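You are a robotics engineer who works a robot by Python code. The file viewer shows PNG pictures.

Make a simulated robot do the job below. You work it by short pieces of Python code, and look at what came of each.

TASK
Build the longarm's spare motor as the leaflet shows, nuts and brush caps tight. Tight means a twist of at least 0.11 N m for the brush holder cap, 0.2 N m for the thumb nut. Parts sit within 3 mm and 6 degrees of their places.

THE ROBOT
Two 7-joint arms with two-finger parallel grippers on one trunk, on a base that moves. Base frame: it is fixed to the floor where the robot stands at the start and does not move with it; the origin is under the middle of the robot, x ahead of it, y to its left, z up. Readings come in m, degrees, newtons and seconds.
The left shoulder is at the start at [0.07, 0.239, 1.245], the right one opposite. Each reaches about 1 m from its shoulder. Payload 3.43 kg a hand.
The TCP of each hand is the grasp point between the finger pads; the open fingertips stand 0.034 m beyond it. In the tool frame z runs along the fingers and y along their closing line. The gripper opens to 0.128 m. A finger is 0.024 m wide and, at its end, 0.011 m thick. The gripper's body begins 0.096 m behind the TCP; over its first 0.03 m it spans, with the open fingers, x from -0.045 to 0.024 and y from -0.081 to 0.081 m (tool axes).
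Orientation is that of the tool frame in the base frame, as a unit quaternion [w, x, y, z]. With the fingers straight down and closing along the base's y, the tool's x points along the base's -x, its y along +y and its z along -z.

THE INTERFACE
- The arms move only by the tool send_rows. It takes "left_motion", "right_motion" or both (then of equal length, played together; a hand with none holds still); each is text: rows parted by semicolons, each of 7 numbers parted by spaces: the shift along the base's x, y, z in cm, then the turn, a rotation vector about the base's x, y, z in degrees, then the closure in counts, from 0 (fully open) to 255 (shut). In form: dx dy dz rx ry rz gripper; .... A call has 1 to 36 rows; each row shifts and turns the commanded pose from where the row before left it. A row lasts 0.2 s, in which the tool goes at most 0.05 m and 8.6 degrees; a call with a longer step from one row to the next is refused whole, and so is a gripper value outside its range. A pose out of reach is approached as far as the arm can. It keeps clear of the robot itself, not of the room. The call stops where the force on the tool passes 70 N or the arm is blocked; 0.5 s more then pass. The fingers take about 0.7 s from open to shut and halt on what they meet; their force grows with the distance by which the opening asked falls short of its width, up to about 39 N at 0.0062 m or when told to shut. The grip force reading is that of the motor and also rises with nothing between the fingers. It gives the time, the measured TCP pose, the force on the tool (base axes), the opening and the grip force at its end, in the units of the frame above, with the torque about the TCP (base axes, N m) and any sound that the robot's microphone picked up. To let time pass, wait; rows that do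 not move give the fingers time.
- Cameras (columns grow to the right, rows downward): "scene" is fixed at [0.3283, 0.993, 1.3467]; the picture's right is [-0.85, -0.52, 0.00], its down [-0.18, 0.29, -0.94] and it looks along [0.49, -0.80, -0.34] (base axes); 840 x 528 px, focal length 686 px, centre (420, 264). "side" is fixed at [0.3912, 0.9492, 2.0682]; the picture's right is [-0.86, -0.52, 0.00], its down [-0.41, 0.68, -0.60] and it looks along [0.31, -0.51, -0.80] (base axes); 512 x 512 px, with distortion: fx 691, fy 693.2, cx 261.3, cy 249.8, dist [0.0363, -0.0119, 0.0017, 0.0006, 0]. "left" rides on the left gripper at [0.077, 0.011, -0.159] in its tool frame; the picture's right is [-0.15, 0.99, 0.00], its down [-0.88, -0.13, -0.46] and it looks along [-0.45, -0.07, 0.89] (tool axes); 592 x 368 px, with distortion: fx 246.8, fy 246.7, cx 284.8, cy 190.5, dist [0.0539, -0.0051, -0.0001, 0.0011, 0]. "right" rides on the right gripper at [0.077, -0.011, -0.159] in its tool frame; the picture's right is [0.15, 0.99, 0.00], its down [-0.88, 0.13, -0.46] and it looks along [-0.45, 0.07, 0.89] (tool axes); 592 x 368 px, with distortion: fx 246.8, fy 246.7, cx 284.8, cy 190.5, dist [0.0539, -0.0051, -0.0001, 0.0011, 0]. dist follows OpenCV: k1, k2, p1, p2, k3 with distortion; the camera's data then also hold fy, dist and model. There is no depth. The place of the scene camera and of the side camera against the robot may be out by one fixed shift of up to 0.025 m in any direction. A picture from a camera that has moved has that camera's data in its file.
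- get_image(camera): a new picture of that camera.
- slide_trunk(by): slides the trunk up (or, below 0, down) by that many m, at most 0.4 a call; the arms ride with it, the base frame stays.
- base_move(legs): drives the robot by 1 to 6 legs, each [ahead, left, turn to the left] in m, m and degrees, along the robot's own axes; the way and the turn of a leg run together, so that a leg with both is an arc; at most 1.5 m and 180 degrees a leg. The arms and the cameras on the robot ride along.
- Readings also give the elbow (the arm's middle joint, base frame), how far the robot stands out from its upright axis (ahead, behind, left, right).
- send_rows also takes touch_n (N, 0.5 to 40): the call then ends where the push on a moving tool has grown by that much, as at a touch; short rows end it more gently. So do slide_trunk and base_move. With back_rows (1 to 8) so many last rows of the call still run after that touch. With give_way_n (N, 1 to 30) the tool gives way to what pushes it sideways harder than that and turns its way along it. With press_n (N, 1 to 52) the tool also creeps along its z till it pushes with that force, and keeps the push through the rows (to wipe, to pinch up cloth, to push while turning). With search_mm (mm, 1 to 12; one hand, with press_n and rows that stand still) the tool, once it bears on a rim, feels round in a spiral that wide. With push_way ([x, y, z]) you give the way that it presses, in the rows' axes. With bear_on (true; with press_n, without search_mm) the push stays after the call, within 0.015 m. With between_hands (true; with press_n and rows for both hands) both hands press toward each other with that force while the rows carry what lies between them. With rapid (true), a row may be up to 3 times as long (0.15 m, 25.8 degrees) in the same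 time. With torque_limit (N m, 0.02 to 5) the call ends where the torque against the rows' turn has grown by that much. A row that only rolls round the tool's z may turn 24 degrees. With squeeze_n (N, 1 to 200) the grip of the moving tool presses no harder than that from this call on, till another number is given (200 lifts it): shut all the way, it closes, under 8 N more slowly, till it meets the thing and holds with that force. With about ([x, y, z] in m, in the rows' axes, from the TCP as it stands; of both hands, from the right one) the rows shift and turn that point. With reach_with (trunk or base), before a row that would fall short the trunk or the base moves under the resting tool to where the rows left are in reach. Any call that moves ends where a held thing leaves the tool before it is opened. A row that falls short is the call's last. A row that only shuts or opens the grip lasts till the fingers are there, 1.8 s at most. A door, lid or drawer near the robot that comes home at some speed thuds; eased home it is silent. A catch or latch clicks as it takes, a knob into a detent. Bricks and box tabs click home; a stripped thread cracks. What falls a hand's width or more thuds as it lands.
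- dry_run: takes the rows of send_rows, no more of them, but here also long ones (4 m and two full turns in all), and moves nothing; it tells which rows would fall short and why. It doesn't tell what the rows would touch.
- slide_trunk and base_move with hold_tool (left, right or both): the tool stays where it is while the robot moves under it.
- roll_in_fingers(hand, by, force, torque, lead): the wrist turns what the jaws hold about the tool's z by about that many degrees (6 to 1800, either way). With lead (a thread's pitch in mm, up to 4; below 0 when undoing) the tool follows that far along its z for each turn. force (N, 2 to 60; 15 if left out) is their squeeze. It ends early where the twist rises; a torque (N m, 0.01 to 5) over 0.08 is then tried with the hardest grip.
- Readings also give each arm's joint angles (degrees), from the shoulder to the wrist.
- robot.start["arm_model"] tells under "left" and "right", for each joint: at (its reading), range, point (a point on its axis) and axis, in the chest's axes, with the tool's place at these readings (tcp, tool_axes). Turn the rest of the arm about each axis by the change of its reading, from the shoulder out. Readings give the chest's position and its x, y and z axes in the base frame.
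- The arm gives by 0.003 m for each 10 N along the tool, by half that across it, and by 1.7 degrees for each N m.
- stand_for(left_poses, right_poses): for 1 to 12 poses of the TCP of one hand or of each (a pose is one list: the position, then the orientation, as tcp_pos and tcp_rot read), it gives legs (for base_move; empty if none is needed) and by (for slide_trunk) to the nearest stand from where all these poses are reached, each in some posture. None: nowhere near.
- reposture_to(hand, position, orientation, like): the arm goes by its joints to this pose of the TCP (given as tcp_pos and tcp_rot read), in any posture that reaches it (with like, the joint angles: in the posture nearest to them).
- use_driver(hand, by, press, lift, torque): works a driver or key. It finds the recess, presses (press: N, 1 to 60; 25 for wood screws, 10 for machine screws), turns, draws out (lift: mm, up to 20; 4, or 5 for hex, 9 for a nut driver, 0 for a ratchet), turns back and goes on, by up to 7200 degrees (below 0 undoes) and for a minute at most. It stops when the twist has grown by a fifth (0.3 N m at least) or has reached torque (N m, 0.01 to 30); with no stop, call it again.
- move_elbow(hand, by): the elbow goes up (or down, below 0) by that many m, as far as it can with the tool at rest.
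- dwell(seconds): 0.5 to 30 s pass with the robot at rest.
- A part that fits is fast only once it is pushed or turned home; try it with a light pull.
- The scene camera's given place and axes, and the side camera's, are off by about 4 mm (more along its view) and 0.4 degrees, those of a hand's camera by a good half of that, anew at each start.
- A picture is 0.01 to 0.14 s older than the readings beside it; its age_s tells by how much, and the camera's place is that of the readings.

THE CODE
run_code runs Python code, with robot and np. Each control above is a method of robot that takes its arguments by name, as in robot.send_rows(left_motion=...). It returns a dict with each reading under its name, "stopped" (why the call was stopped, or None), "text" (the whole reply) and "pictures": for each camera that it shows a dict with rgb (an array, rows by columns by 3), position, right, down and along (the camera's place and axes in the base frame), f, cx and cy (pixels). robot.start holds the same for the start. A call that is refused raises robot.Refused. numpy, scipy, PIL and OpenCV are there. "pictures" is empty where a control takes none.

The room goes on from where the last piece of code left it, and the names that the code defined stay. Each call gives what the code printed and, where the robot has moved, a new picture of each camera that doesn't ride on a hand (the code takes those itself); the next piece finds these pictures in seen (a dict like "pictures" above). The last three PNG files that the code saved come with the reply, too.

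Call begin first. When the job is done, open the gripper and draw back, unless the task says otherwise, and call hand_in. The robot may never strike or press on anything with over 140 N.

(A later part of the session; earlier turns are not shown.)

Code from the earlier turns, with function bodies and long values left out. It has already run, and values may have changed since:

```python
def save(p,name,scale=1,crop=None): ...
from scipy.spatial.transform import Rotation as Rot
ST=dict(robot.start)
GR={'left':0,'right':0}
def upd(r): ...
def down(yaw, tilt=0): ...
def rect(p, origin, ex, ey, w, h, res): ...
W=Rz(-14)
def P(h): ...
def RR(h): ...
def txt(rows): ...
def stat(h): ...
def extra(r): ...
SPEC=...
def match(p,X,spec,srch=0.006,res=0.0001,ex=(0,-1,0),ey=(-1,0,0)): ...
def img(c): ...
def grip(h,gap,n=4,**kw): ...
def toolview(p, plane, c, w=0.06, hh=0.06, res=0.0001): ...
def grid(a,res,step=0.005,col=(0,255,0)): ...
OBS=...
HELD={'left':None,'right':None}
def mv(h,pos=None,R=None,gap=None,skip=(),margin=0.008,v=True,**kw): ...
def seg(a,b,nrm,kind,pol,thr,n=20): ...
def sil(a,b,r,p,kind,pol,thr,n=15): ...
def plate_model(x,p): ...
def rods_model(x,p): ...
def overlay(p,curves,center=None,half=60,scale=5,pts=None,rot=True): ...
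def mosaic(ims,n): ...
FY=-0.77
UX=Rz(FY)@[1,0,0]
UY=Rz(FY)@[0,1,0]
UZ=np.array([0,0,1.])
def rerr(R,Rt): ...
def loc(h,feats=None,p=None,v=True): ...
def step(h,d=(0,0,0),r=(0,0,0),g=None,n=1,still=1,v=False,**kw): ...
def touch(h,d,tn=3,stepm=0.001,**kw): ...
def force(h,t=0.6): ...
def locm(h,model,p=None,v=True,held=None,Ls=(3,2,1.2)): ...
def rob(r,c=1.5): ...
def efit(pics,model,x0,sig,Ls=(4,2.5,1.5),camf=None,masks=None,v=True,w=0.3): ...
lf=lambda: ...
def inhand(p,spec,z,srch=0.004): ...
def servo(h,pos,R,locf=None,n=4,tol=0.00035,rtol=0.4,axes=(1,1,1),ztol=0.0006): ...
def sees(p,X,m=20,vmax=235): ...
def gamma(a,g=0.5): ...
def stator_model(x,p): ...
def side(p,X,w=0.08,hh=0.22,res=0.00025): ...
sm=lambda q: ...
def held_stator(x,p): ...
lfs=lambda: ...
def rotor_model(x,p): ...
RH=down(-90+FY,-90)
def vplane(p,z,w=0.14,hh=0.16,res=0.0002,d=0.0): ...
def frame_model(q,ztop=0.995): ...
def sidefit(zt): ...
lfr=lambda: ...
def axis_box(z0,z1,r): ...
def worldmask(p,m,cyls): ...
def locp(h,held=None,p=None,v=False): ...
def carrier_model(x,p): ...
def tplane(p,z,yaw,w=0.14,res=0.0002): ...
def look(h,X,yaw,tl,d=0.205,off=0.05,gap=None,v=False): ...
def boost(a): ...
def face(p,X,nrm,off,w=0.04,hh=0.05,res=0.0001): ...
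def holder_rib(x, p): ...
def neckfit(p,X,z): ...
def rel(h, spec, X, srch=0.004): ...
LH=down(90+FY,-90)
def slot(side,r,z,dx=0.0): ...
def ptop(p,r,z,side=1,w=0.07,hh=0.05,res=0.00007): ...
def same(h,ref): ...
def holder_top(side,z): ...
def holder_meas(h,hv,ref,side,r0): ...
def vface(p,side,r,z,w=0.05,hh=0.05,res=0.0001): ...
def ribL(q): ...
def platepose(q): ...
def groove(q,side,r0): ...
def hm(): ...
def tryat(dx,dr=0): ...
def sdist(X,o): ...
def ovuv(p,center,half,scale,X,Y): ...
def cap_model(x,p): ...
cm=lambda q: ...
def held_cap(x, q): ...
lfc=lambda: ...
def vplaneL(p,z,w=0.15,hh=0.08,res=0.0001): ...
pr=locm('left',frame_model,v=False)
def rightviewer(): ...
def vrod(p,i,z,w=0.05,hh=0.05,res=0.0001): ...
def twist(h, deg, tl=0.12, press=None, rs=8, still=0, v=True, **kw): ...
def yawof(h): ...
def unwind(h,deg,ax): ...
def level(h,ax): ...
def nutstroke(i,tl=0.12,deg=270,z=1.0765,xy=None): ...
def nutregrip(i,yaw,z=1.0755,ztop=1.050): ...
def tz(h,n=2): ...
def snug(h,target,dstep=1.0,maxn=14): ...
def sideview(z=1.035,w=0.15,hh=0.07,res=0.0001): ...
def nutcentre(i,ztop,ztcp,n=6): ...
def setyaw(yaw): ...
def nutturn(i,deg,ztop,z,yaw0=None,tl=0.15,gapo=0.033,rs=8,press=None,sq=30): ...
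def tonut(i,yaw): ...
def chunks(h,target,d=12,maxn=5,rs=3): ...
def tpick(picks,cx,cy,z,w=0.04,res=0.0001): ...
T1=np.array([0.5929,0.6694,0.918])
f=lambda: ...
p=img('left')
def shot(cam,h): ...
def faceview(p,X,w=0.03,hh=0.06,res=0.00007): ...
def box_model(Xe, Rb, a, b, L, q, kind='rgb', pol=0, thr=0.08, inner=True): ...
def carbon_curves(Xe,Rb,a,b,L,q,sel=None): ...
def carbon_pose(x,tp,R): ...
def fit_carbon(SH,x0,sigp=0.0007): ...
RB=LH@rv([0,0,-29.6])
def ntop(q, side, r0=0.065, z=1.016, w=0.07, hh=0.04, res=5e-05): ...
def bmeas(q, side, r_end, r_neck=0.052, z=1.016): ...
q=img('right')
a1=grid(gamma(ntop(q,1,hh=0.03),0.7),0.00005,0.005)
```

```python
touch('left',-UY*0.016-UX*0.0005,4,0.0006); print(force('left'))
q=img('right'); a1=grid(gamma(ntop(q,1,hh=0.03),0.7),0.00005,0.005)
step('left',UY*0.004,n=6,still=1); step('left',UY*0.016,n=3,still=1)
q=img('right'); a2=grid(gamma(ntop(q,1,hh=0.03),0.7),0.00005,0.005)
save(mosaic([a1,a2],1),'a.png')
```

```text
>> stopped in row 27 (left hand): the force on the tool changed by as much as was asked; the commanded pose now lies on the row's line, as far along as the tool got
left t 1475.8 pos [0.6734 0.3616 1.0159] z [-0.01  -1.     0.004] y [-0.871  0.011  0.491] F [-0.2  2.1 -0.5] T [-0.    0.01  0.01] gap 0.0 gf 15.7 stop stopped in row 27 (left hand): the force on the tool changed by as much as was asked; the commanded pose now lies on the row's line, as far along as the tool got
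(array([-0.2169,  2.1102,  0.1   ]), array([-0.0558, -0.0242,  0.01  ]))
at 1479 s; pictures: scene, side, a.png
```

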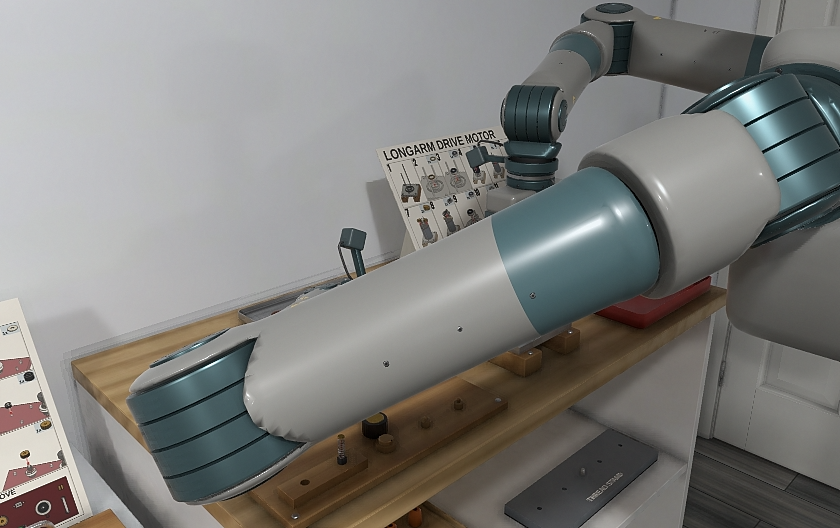

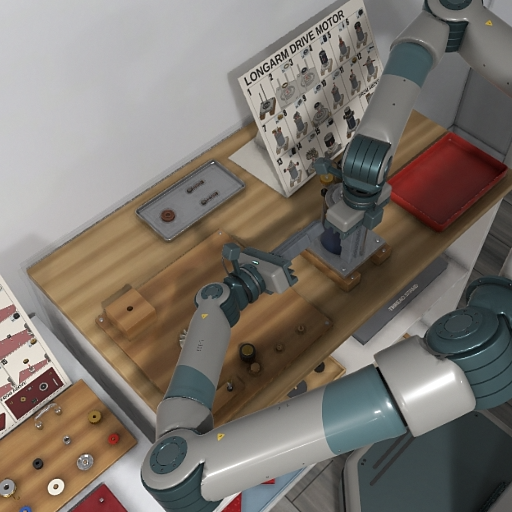

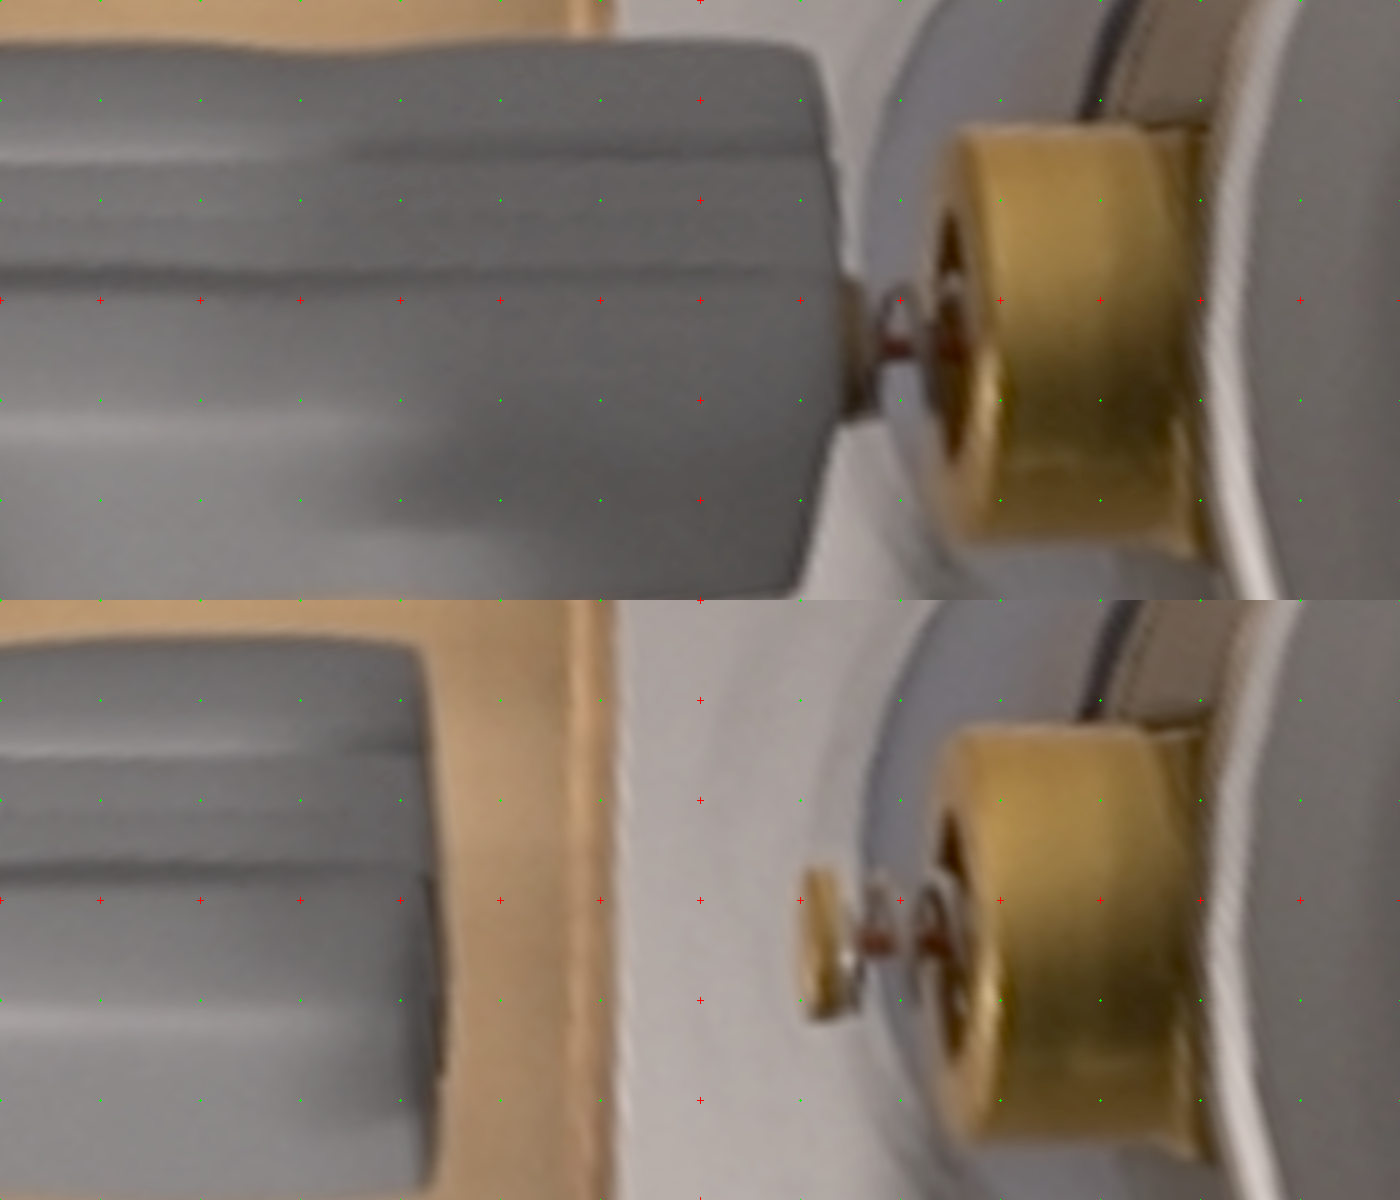

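```python
OBS['neckL']=('c',*slot(1,0.048,0)[:2],0.013,1.027)
mv('left',slot(1,0.16,1.03),RB,v=False)
mv('left',slot(1,0.20,1.08),LH,gap=0.02,v=False)
mv('left',[0.69,0.56,1.14],down(90,-50),v=False)
mv('left',[0.78,0.84,1.17],down(90),v=True)
mv('right',[0.605,0.335,1.15],down(-180),v=False)
mv('right',[0.61,0.45,1.12],down(-120),gap=0.022,v=False)
mv('right',[0.60,0.62,1.04],down(-90),v=False)
mv('right',[T1[0],T1[1],0.968],down(-90))
print(W.T@np.array(ST['right_elbow']),ST['right_joint angles'])
p=img('right'); print(match(p,T1,SPEC['disc'],0.004)); save(p,'a.png',2)
```

```text
left t 1485.7 pos [0.7798 0.8393 1.1725] z [-0.006 -0.001 -1.   ] y [-1.     0.004  0.006] F [-0.1  0.1  0.5] T [ 0.01 -0.01  0.  ] gap 0.0201 gf 0.1 stop None
Traceback (most recent call last):
  File "code179", line 8, in <module>
    mv('right',[0.60,0.62,1.04],down(-90),v=False)
    ~~^^^^^^^^^^^^^^^^^^^^^^^^^^^^^^^^^^^^^^^^^^^^
  File "code30", line 44, in mv
    return go(h,pos,R,g=None if gap is None else cnt(gap),chk=True,v=v,**kw)
  File "code11", line 25, in go
    if not t.startswith('every row'): raise Exception('dry run: '+t)
                                      ^^^^^^^^^^^^^^^^^^^^^^^^^^^^^^
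Exception: dry run: right hand would fall short: row 4, 5 (row 4: joint 2 at its end (1 is at the shoulder); short by 0.01 m and 1.0 degrees; no clear posture reaches the last pose from here; it does with the base 0.071 m ahead and 0.071 to the left; it does with the tool turned by [13.0, 8.0, 0.0] degrees about the base axes; with reach_with the robot looks for a place from which the rows are in reach)
at 1490 s; pictures: scene, side
```

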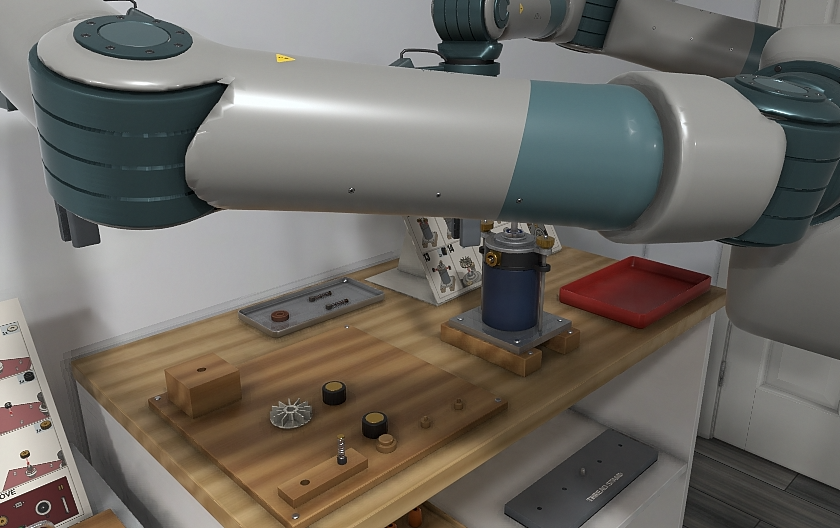

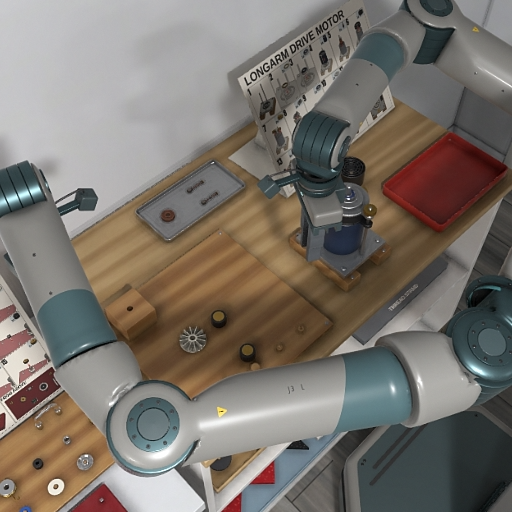

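```python
def dr(h,wps):
    p,R=P(h),RR(h); rows=[]
    for pos,Rn in wps:
        d=np.array(pos)-p; r=np.degrees(Rot.from_matrix(Rn@R.T).as_rotvec()); rows.append([*(d*100),*r,GR[h]]); p,R=np.array(pos),Rn
    return robot.dry_run(**{h+'_motion':txt(rows)})['text']
print(ST['right_joint angles'],ST['trunk travel left (down, up)'],ST['robot x, y, heading'])
for yw in(-90,0,-180):
    for z in(0.94,0.99):
        print(yw,z,dr('right',[([0.62,0.55,1.0],down(-90)),([0.593,0.669,z],down(yw))])[:420])
print([ (j['range']) for j in robot.start['arm_model']['right']['joints']] if 'joints' in robot.start['arm_model']['right'] else robot.start['arm_model']['right'])
```

```text
[104.5, -6.0, -86.4, 100.1, -75.9, 89.7, 46.5] [-0.725, 0.215] [0.2536, 0.2247, -13.9]
-90 0.94 right hand would fall short: row 2 (row 2: joint 2 at its end (1 is at the shoulder); short by 0.104 m and 0.0 degrees; no clear posture reaches the last pose from here; it does with the base 0.0 m ahead and 0.1 to the left; it does with the tool turned by [29.0, -7.0, 0.0] degrees about the base axes; with reach_with the robot looks for a place from which the rows are in reach)
-90 0.99 right hand would fall short: row 2 (row 2: joint 2 at its end (1 is at the shoulder); short by 0.094 m and 0.0 degrees; no clear posture reaches the last pose from here; it does with the base 0.0 m ahead and 0.1 to the left; it does with the tool turned by [29.0, -7.0, 0.0] degrees about the base axes; with reach_with the robot looks for a place from which the rows are in reach)
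0 0.94 right hand would fall short: row 2 (row 2: joint 2 at its end (1 is at the shoulder); short by 0.105 m and 69.0 degrees; no clear posture reaches the last pose from here; it does with the base 0.0 m ahead and 0.1 to the left; it does with the tool turned by [29.0, -7.0, 0.0] degrees about the base axes; with reach_with the robot looks for a place from which the rows are in reach)
0 0.99 right hand would fall short: row 2 (row 2: joint 2 at its end (1 is at the shoulder); short by 0.095 m and 69.0 degrees; no clear posture reaches the last pose from here; it does with the base 0.0 m ahead and 0.1 to the left; it does with the tool turned by [29.0, -7.0, 0.0] degrees about the base axes; with reach_with the robot looks for a place from which the rows are in reach)
-180 0.94 right hand would fall short: row 2 (row 2: joint 2 at its end (1 is at the shoulder); short by 0.104 m and 68.0 degrees; no clear posture reaches the last pose from here; it does with the base 0.0 m ahead and 0.1 to the left; it does with the tool turned by [29.0, -7.0, 0.0] degrees about the base axes; with reach_with the robot looks for a place from which the rows are in reach)
-180 0.99 right hand would fall short: row 2 (row 2: joint 2 at its end (1 is at the shoulder); short by 0.094 m and 68.0 degrees; no clear posture reaches the last pose from here; it does with the base 0.0 m ahead and 0.1 to the left; it does with the tool turned by [29.0, -7.0, 0.0] degrees about the base axes; with reach_with the robot looks for a place from which the rows are in reach)
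{'at': [116.17, 11.22, -67.94, 113.21, -55.07, 102.27, -69.04], 'range': [[-66.0, 170.0], [-23.0, 147.0], [-147.0, 147.0], [2.0, 144.0], [-164.0, 164.0], [-115.0, 115.0], [-172.0, 172.0]], 'point': [[0.065, -0.1644, 0.0005], [0.065, -0.2406, 0.0004], [0.178, -0.2656, 0.0564], [0.4413, -0.2944, 0.2008], [0.4297, -0.1903, 0.242], [0.3493, 0.0184, 0.2905], [0.3497, 0.0185, 0.2355]], 'axis': [[0.0, -1.0, -0.0009], [0.4445, 0.0008, -0.8958], [0.8786, -0.195, 0.4359], [-0.4775, -0.3691, 0.7974], [-0.3513, 0.912, 0.2118], [-0.9337, -0.3581, -0.0067], [0.0066, 0.0017, -1.0]], 'slides': [False, False, False, False, False, False, False], 'tcp': [0.3509, 0.0188, 0.0545], 'tool_axes': [[-1.0, -0.0004, -0.0066], [-0.0004, 1.0, 0.0017], [0.0066, 0.0017, -1.0]]}
at 1490 s; pictures: scene, side
```

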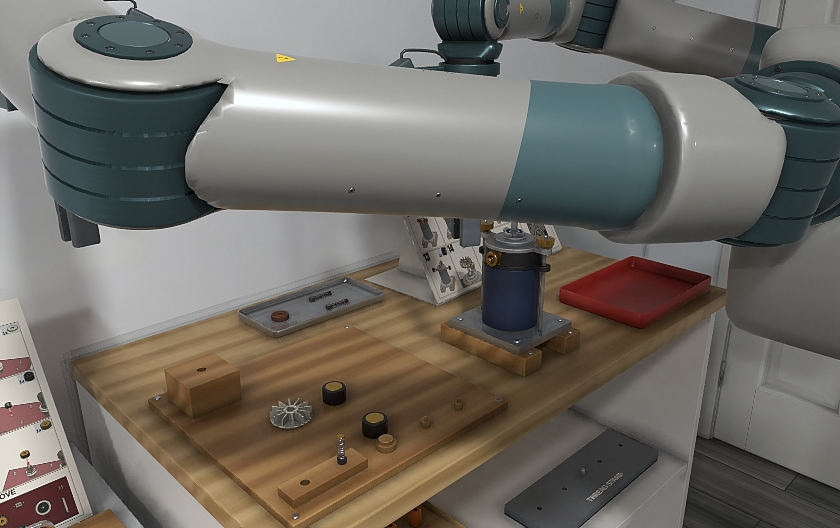

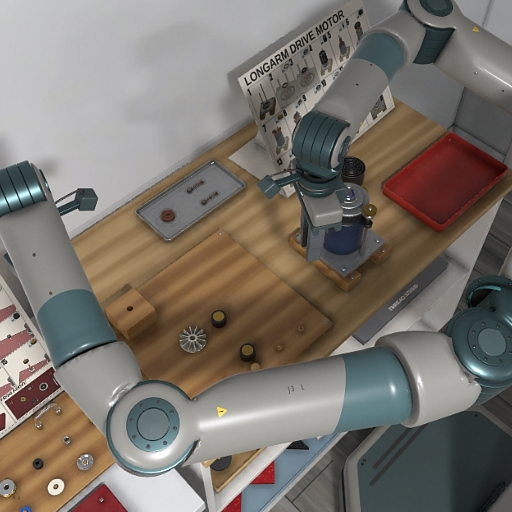

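```python
mv('left',[0.74,0.76,1.21],down(90),v=False)
BP0=list(ST['robot x, y, heading']); print(BP0,robot.start['stands out'])
r=upd(robot.base_move(legs=[[-0.012,0.0,0],[0,0.125,0]])); extra(r); print(ST['robot x, y, heading'],r['stopped']); stat('left'); stat('right')
print(dr('right',[([0.60,0.62,1.04],down(-90)),([0.593,0.669,0.94],down(-90))]))
```

```text
[0.2536, 0.2247, -13.9] [0.54, 0.299, 0.642, 0.367]
[0.2676, 0.3504, -14.0] None
left t 1494.0 pos [0.729  0.8856 1.2094] z [ 0.002 -0.004 -1.   ] y [-1.     0.002 -0.002] F [-1.3  0.5 -0.3] T [ 0.01 -0.02 -0.02] gap 0.0201 gf 0.1 stop None
right t 1494.0 pos [0.5979 0.5759 1.1207] z [-0.001 -0.006 -1.   ] y [ 0.865 -0.501  0.002] F [-0.3 -0.6  0.3] T [ 0.01  0.   -0.01] gap 0.022 gf 0.1 stop None
every row is in reach
at 1494 s; pictures: scene, side
```

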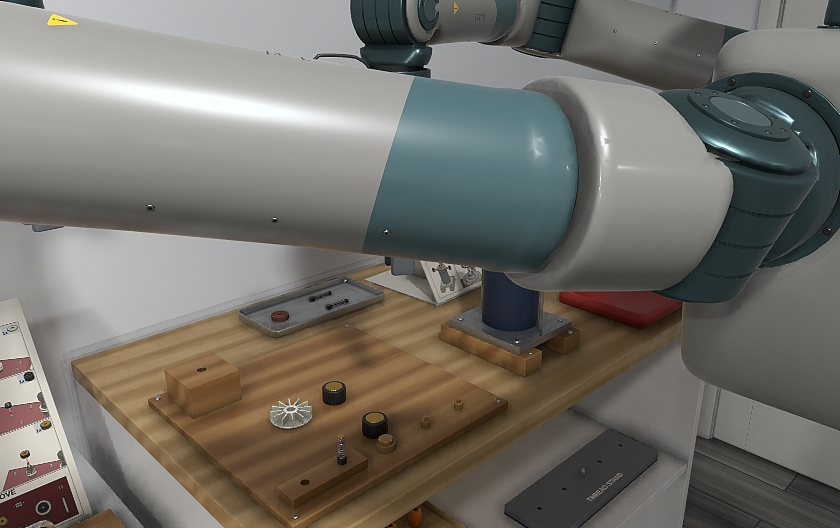

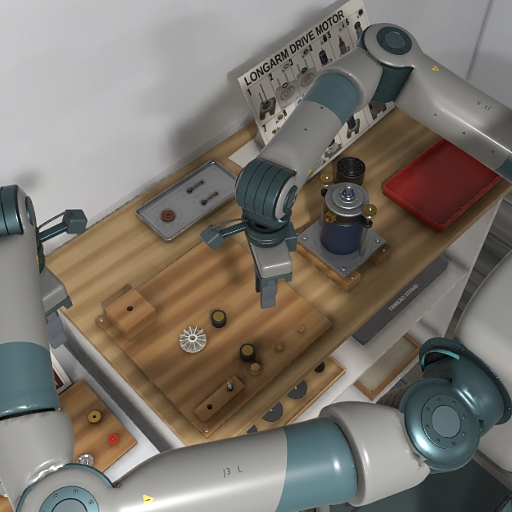

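```python
mv('right',[0.595,0.65,1.04],down(-90),v=False)
mv('right',[T1[0],T1[1],0.968],down(-90))
print(W.T@np.array(ST['right_elbow']),ST['right_joint angles'])
p=img('right'); print(match(p,T1,SPEC['disc'],0.006)); save(p,'a.png',2); loc('right');
```

```text
right t 1496.7 pos [0.5913 0.6693 0.9683] z [-0.002  0.001 -1.   ] y [ 1.    -0.001 -0.002] F [ 0.  -0.5  0.9] T [-0.02 -0.04 -0.02] gap 0.022 gf 0.0 stop None
[0.643  0.3344 1.2493] [91.1, -19.1, -96.9, 85.9, -88.7, 82.6, 15.0]
(array([0.5923, 0.6687, 0.918 ]), 0.9493672251701355)
loc ['cap1', 'fan'] corr [0.6 0.9 0.3] tp [0.5921 0.6694 0.9688] res 0.17
at 1497 s; pictures: scene, side, a.png
```

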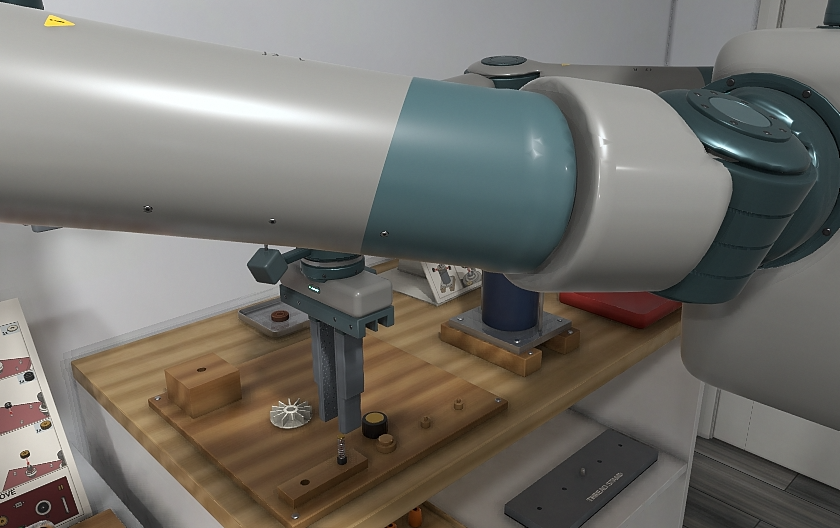

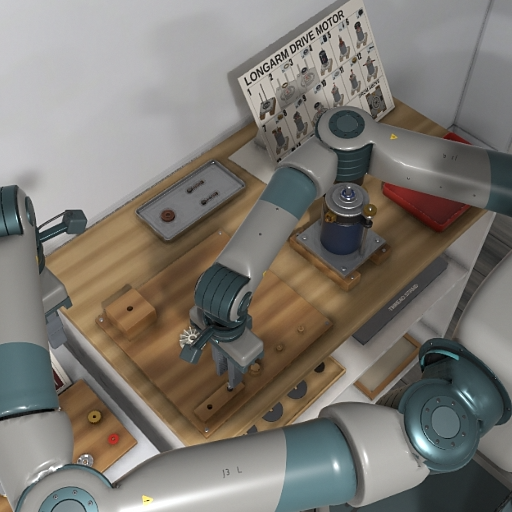

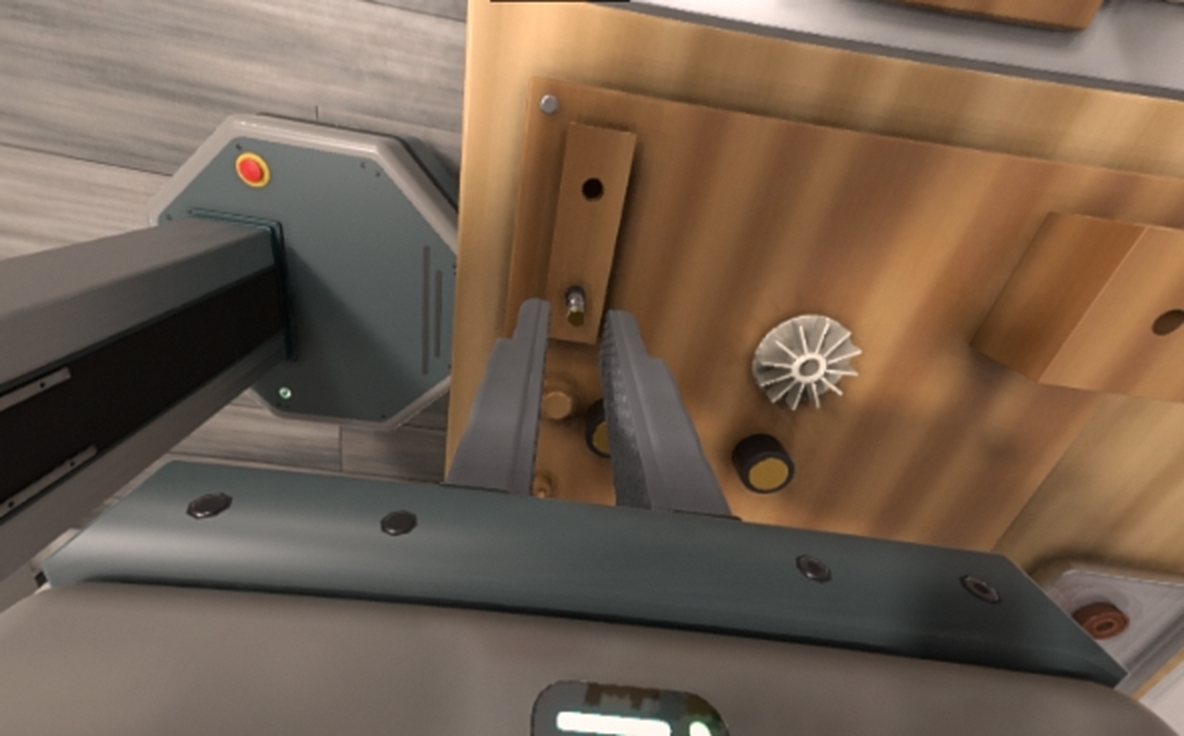

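```python
f=lambda: rel('right','disc',T1)
p=servo('right',[T1[0],T1[1],0.962],down(-90),f,n=2)
step('right',[0,0,-0.022],n=4,still=2)
p=servo('right',[T1[0],T1[1],0.940],down(-90),f,n=6,tol=0.0003,ztol=0.001)
print(p['tp'],P('right'),force('right'))
a0=grid(gamma(toolview(p,'z',[0,0,0.022],0.04,0.04,0.00007),0.7),0.00007,0.005)
grip('right',0,n=8,squeeze_n=7); stat('right')
grip('right',0,n=4,squeeze_n=15); stat('right')
p=img('right'); a2=grid(gamma(toolview(p,'z',[0,0,0.023],0.04,0.04,0.00007),0.7),0.00007,0.005)
step('right',[0,0,0.016],n=10,still=1); stat('right')
step('right',[0,0,0.03],n=3); stat('right')
p=img('right'); a3=grid(gamma(toolview(p,'z',[0,0,0.023],0.04,0.04,0.00007),0.7),0.00007,0.005)
save(mosaic([a0,a2,a3],3),'a.png'); OBS.pop('brush1')
sc=img('scene'); save(sc,'s.png',8,(290,385,400,490))
```

```text
servo 0 err mm [ 0.98  0.44 -6.45] deg [-0.07  0.01  0.04]
 servo 2 err mm [-0.61 -0.05  0.41] deg [-0.11  0.08  0.01]
 servo 0 err mm [-0.94 -0.26 -0.15] deg [-0.16  0.01  0.08]
 servo 5 err mm [ 0.09 -0.27 -0.2 ] deg [-0.16  0.08  0.04]
[0.5928 0.6697 0.9402] [0.5929 0.6694 0.9401] (array([ 0.1457,  0.2424, -0.1   ]), array([-0.0145,  0.017 ,  0.    ]))
right t 1506.3 pos [0.5932 0.6695 0.9399] z [ 0.004  0.005 -1.   ] y [ 1.    -0.001  0.004] F [0.  0.3 0.2] T [0.01 0.02 0.01] gap 0.0069 gf 9.4 stop None
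right t 1507.2 pos [0.5927 0.6692 0.9399] z [ 0.004  0.005 -1.   ] y [ 1.    -0.001  0.004] F [0.4 0.4 0. ] T [-0.02  0.   -0.01] gap 0.0062 gf 33.0 stop None
right t 1509.6 pos [0.5928 0.6706 0.9562] z [ 0.004  0.005 -1.   ] y [ 1.    -0.001  0.004] F [-0.4  0.8  1. ] T [-0.01  0.03  0.  ] gap 0.0062 gf 34.1 stop None
right t 1510.6 pos [0.5932 0.6699 0.986 ] z [ 0.004  0.005 -1.   ] y [ 1.    -0.001  0.004] F [0.  0.2 0.9] T [-0.02  0.04 -0.01] gap 0.0062 gf 33.1 stop None
at 1511 s; pictures: scene, side, a.png, s.png
```

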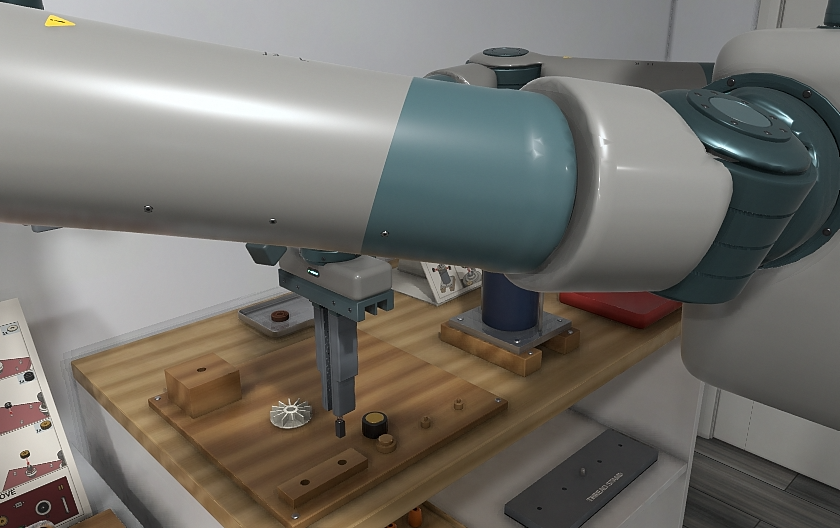

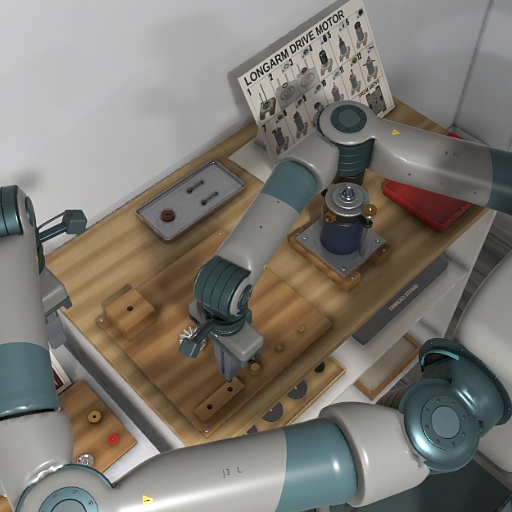

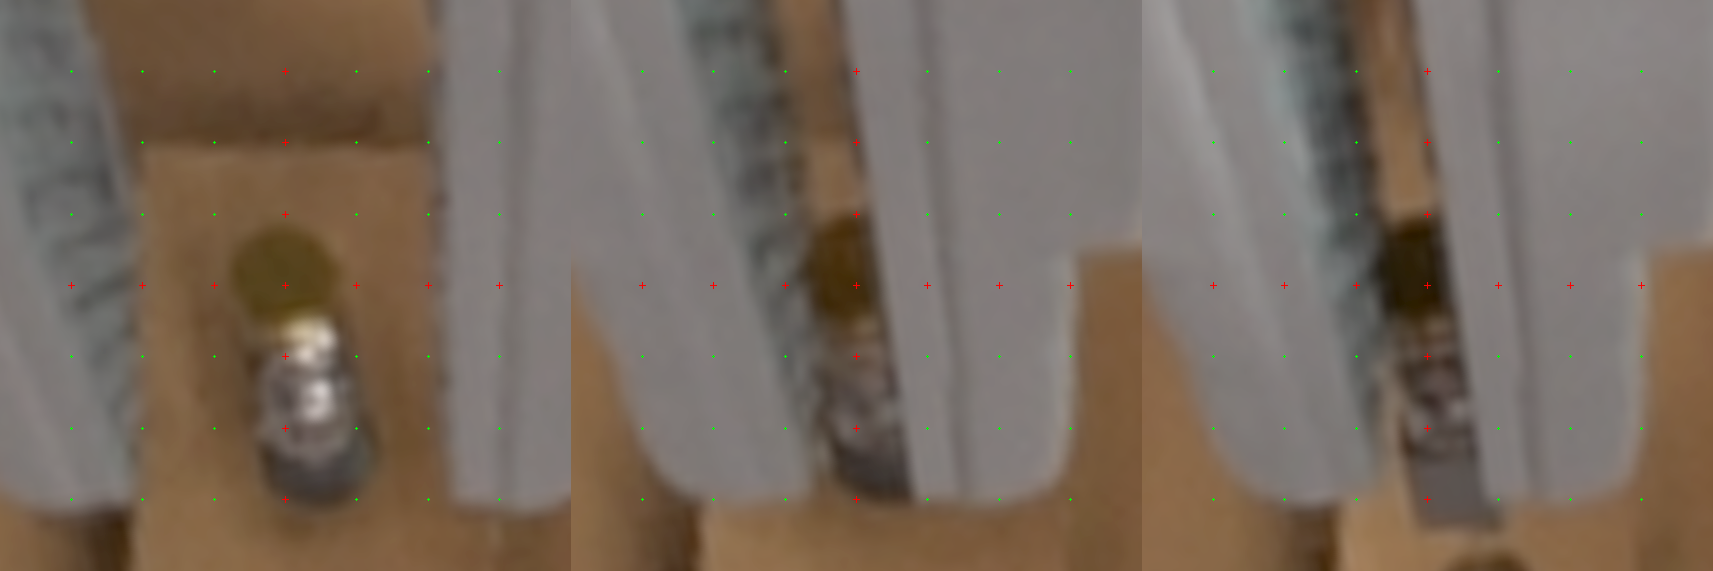

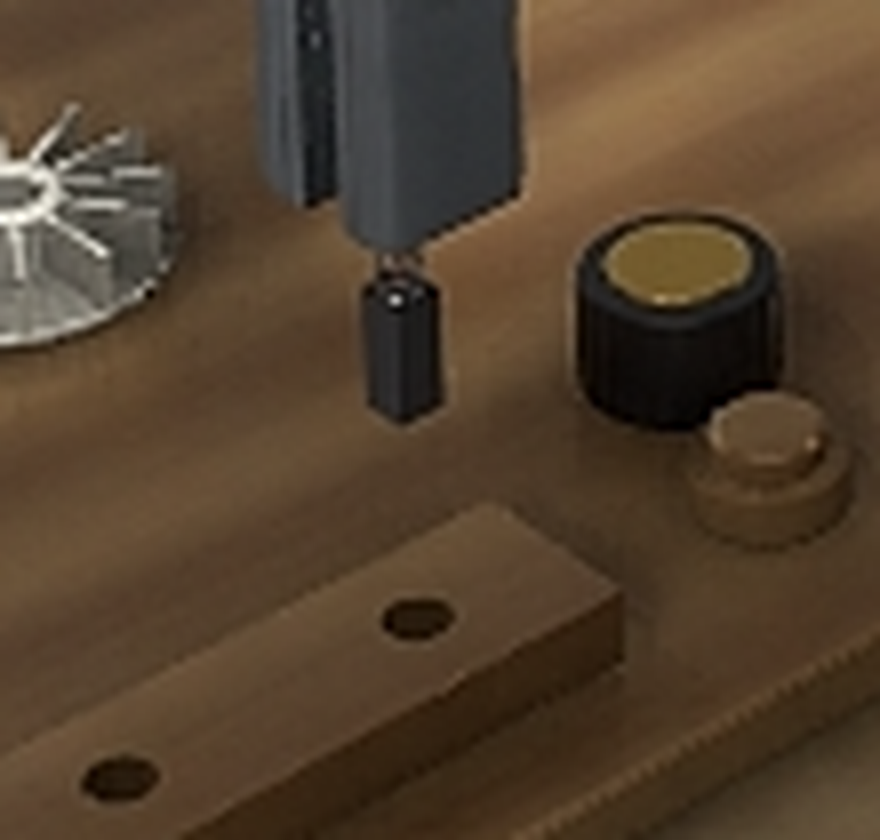

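```python
mv('right',[0.61,0.60,1.17],down(-90),v=False)
r=upd(robot.base_move(legs=[[0,-0.125,0],[0.010,0,0]])); extra(r); bp=ST['robot x, y, heading']; print(bp,W.T@np.array([bp[0],bp[1],0]),r['stopped']); stat('left'); stat('right')
p=img('right'); a3=grid(gamma(toolview(p,'z',[0,0,0.023],0.04,0.04,0.00007),0.7),0.00007,0.005); save(a3,'a.png')
```

```text
[0.2482, 0.2271, -13.9] [0.1859 0.2804 0.    ] None
left t 1514.8 pos [0.7392 0.757  1.2099] z [ 0.003 -0.005 -1.   ] y [-1.     0.004 -0.004] F [ 0.8  0.3 -0.9] T [-0.02 -0.01  0.  ] gap 0.0201 gf 0.0 stop None
right t 1514.8 pos [0.6183 0.4717 1.1698] z [ 0.    -0.003 -1.   ] y [1.    0.001 0.   ] F [0.2 0.7 0.7] T [-0.01 -0.04 -0.04] gap 0.0062 gf 33.6 stop None
at 1515 s; pictures: scene, side, a.png
```

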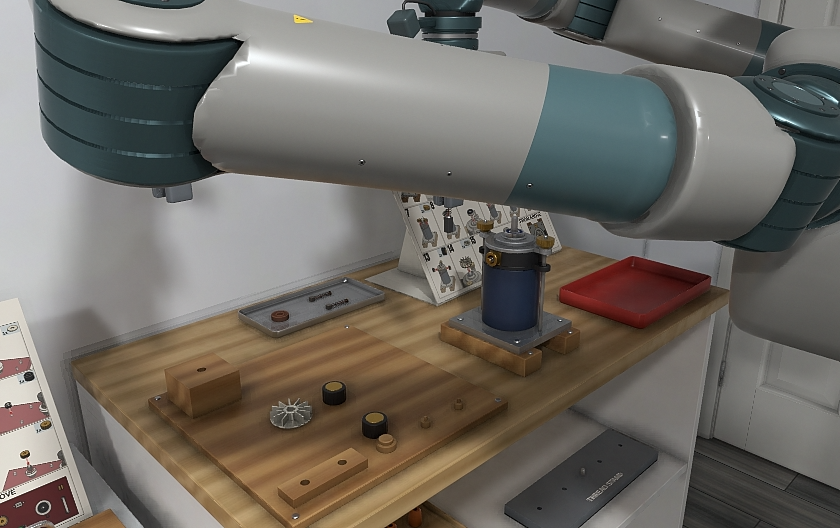

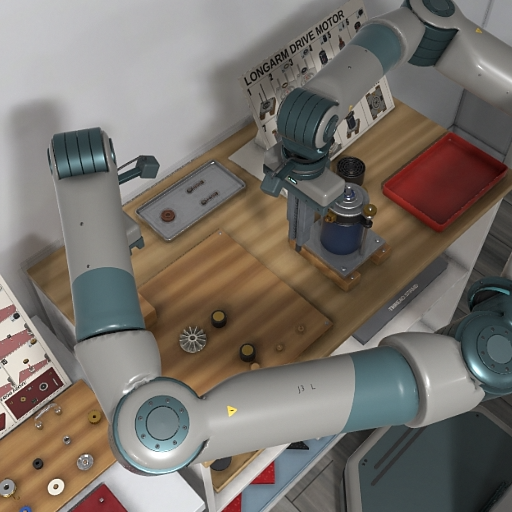

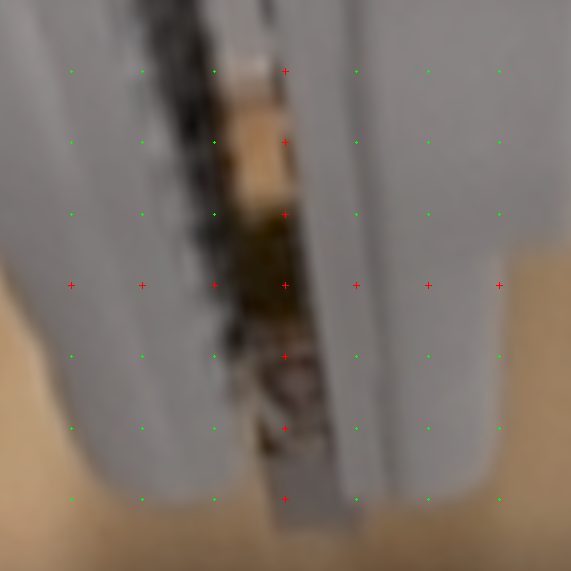

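```python
HELD['right']=np.array([[0,0,z] for z in np.linspace(0.03,0.073,10)])
mv('right',[0.66,0.12,1.17],down(-90,-10),v=False)
mv('right',[0.672,0.08,1.12],down(-90,-55),v=False)
mv('right',slot(-1,0.19,1.06),RH)
mv('left',[0.68,0.55,1.18],down(130),gap=0.01,v=False)
mv('left',[0.61,0.36,1.17],down(180),v=False)
mv('left',[0.605,0.206,1.15],down(180),v=False)
mv('left',[0.605,0.206,0.995],down(180+FY))
mv('right',slot(-1,0.16,1.03),RH,v=False)
mv('right',slot(-1,0.131,1.016),RH)
q=img('left'); pr=img('right'); print(q['position'])
def ntop(q,side,r0=0.065,z=1.016,w=0.07,hh=0.04,res=0.00005):
    X=slot(side,r0,z); ex=-UY; return rect(q,X-ex*w/2+UX*hh/2,ex,-UX,w+res*.01,hh+res*.01,res)
save(q,'c.png',2)
save(grid(gamma(ntop(q,-1),0.7),0.00005,0.005),'a.png')
save(grid(gamma(vface(pr,-1,0.054,1.016,0.05,0.05,0.00006),0.6),0.00006,0.005),'b.png')
```

```text
right t 1520.9 pos [0.6713 0.0792 1.0614] z [ 0.01   1.    -0.002] y [ 1.    -0.01  -0.004] F [-0.4  0.5  0.1] T [ 0.01 -0.02  0.05] gap 0.0062 gf 33.6 stop None
left t 1528.7 pos [0.6038 0.2058 0.9941] z [-0.006  0.001 -1.   ] y [-0.008 -1.    -0.001] F [ 0.2 -0.3 -0.5] T [-0.02  0.   -0.01] gap 0.0101 gf 0.1 stop None
Traceback (most recent call last):
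  File "code185", line 10, in <module>
    mv('right',slot(-1,0.131,1.016),RH)
    ~~^^^^^^^^^^^^^^^^^^^^^^^^^^^^^^^^^
  File "code30", line 43, in mv
    if c[0][0]<margin: raise Exception('clearance %s'%c)
                       ^^^^^^^^^^^^^^^^^^^^^^^^^^^^^^^^^
Exception: clearance [(0.0035, 'neckR'), (0.014, 'stator'), (0.027, 'boss'), (0.0371, 'otherhand')]
at 1531 s; pictures: scene, side
```

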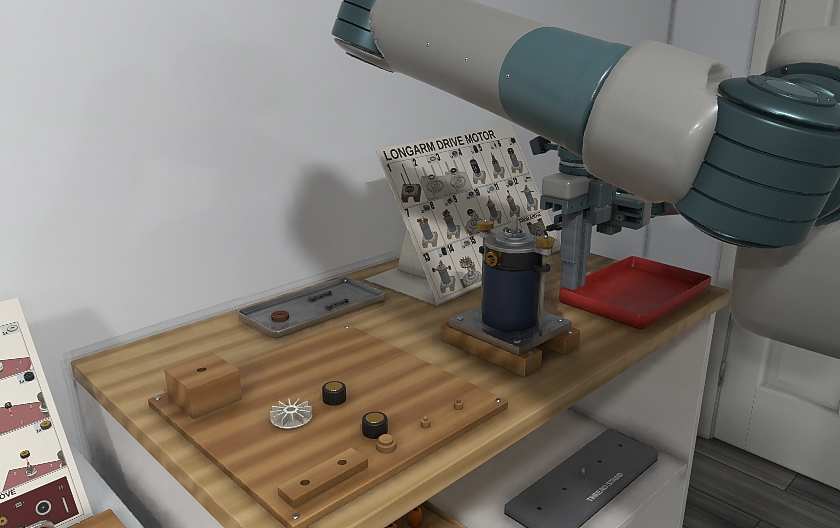

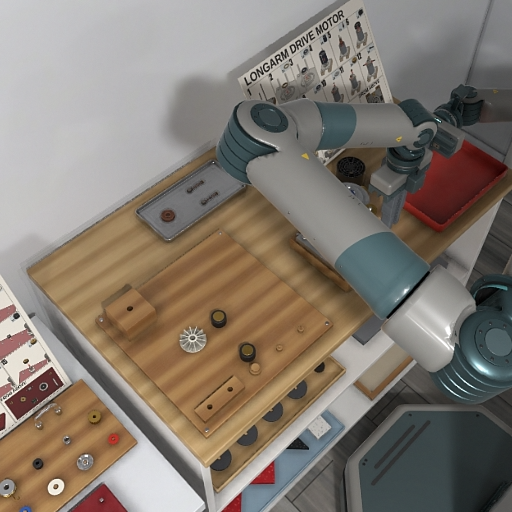

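```python
mv('right',slot(-1,0.134,1.016),RH,margin=0.005)
q=img('left'); pr=img('right'); print(q['position'])
save(q,'c.png',2)
save(grid(gamma(ntop(q,-1),0.7),0.00005,0.005),'a.png')
save(grid(gamma(vface(pr,-1,0.054,1.016,0.05,0.05,0.00006),0.6),0.00006,0.005),'b.png')
```

```text
right t 1531.4 pos [0.6692 0.1359 1.0161] z [ 0.011  1.    -0.005] y [ 1.    -0.011 -0.   ] F [-0.6 -1.6  0.7] T [-0.   -0.02  0.  ] gap 0.0062 gf 33.8 stop None
[0.6802 0.1912 1.1561]
at 1531 s; pictures: scene, side, c.png, a.png, b.png
```

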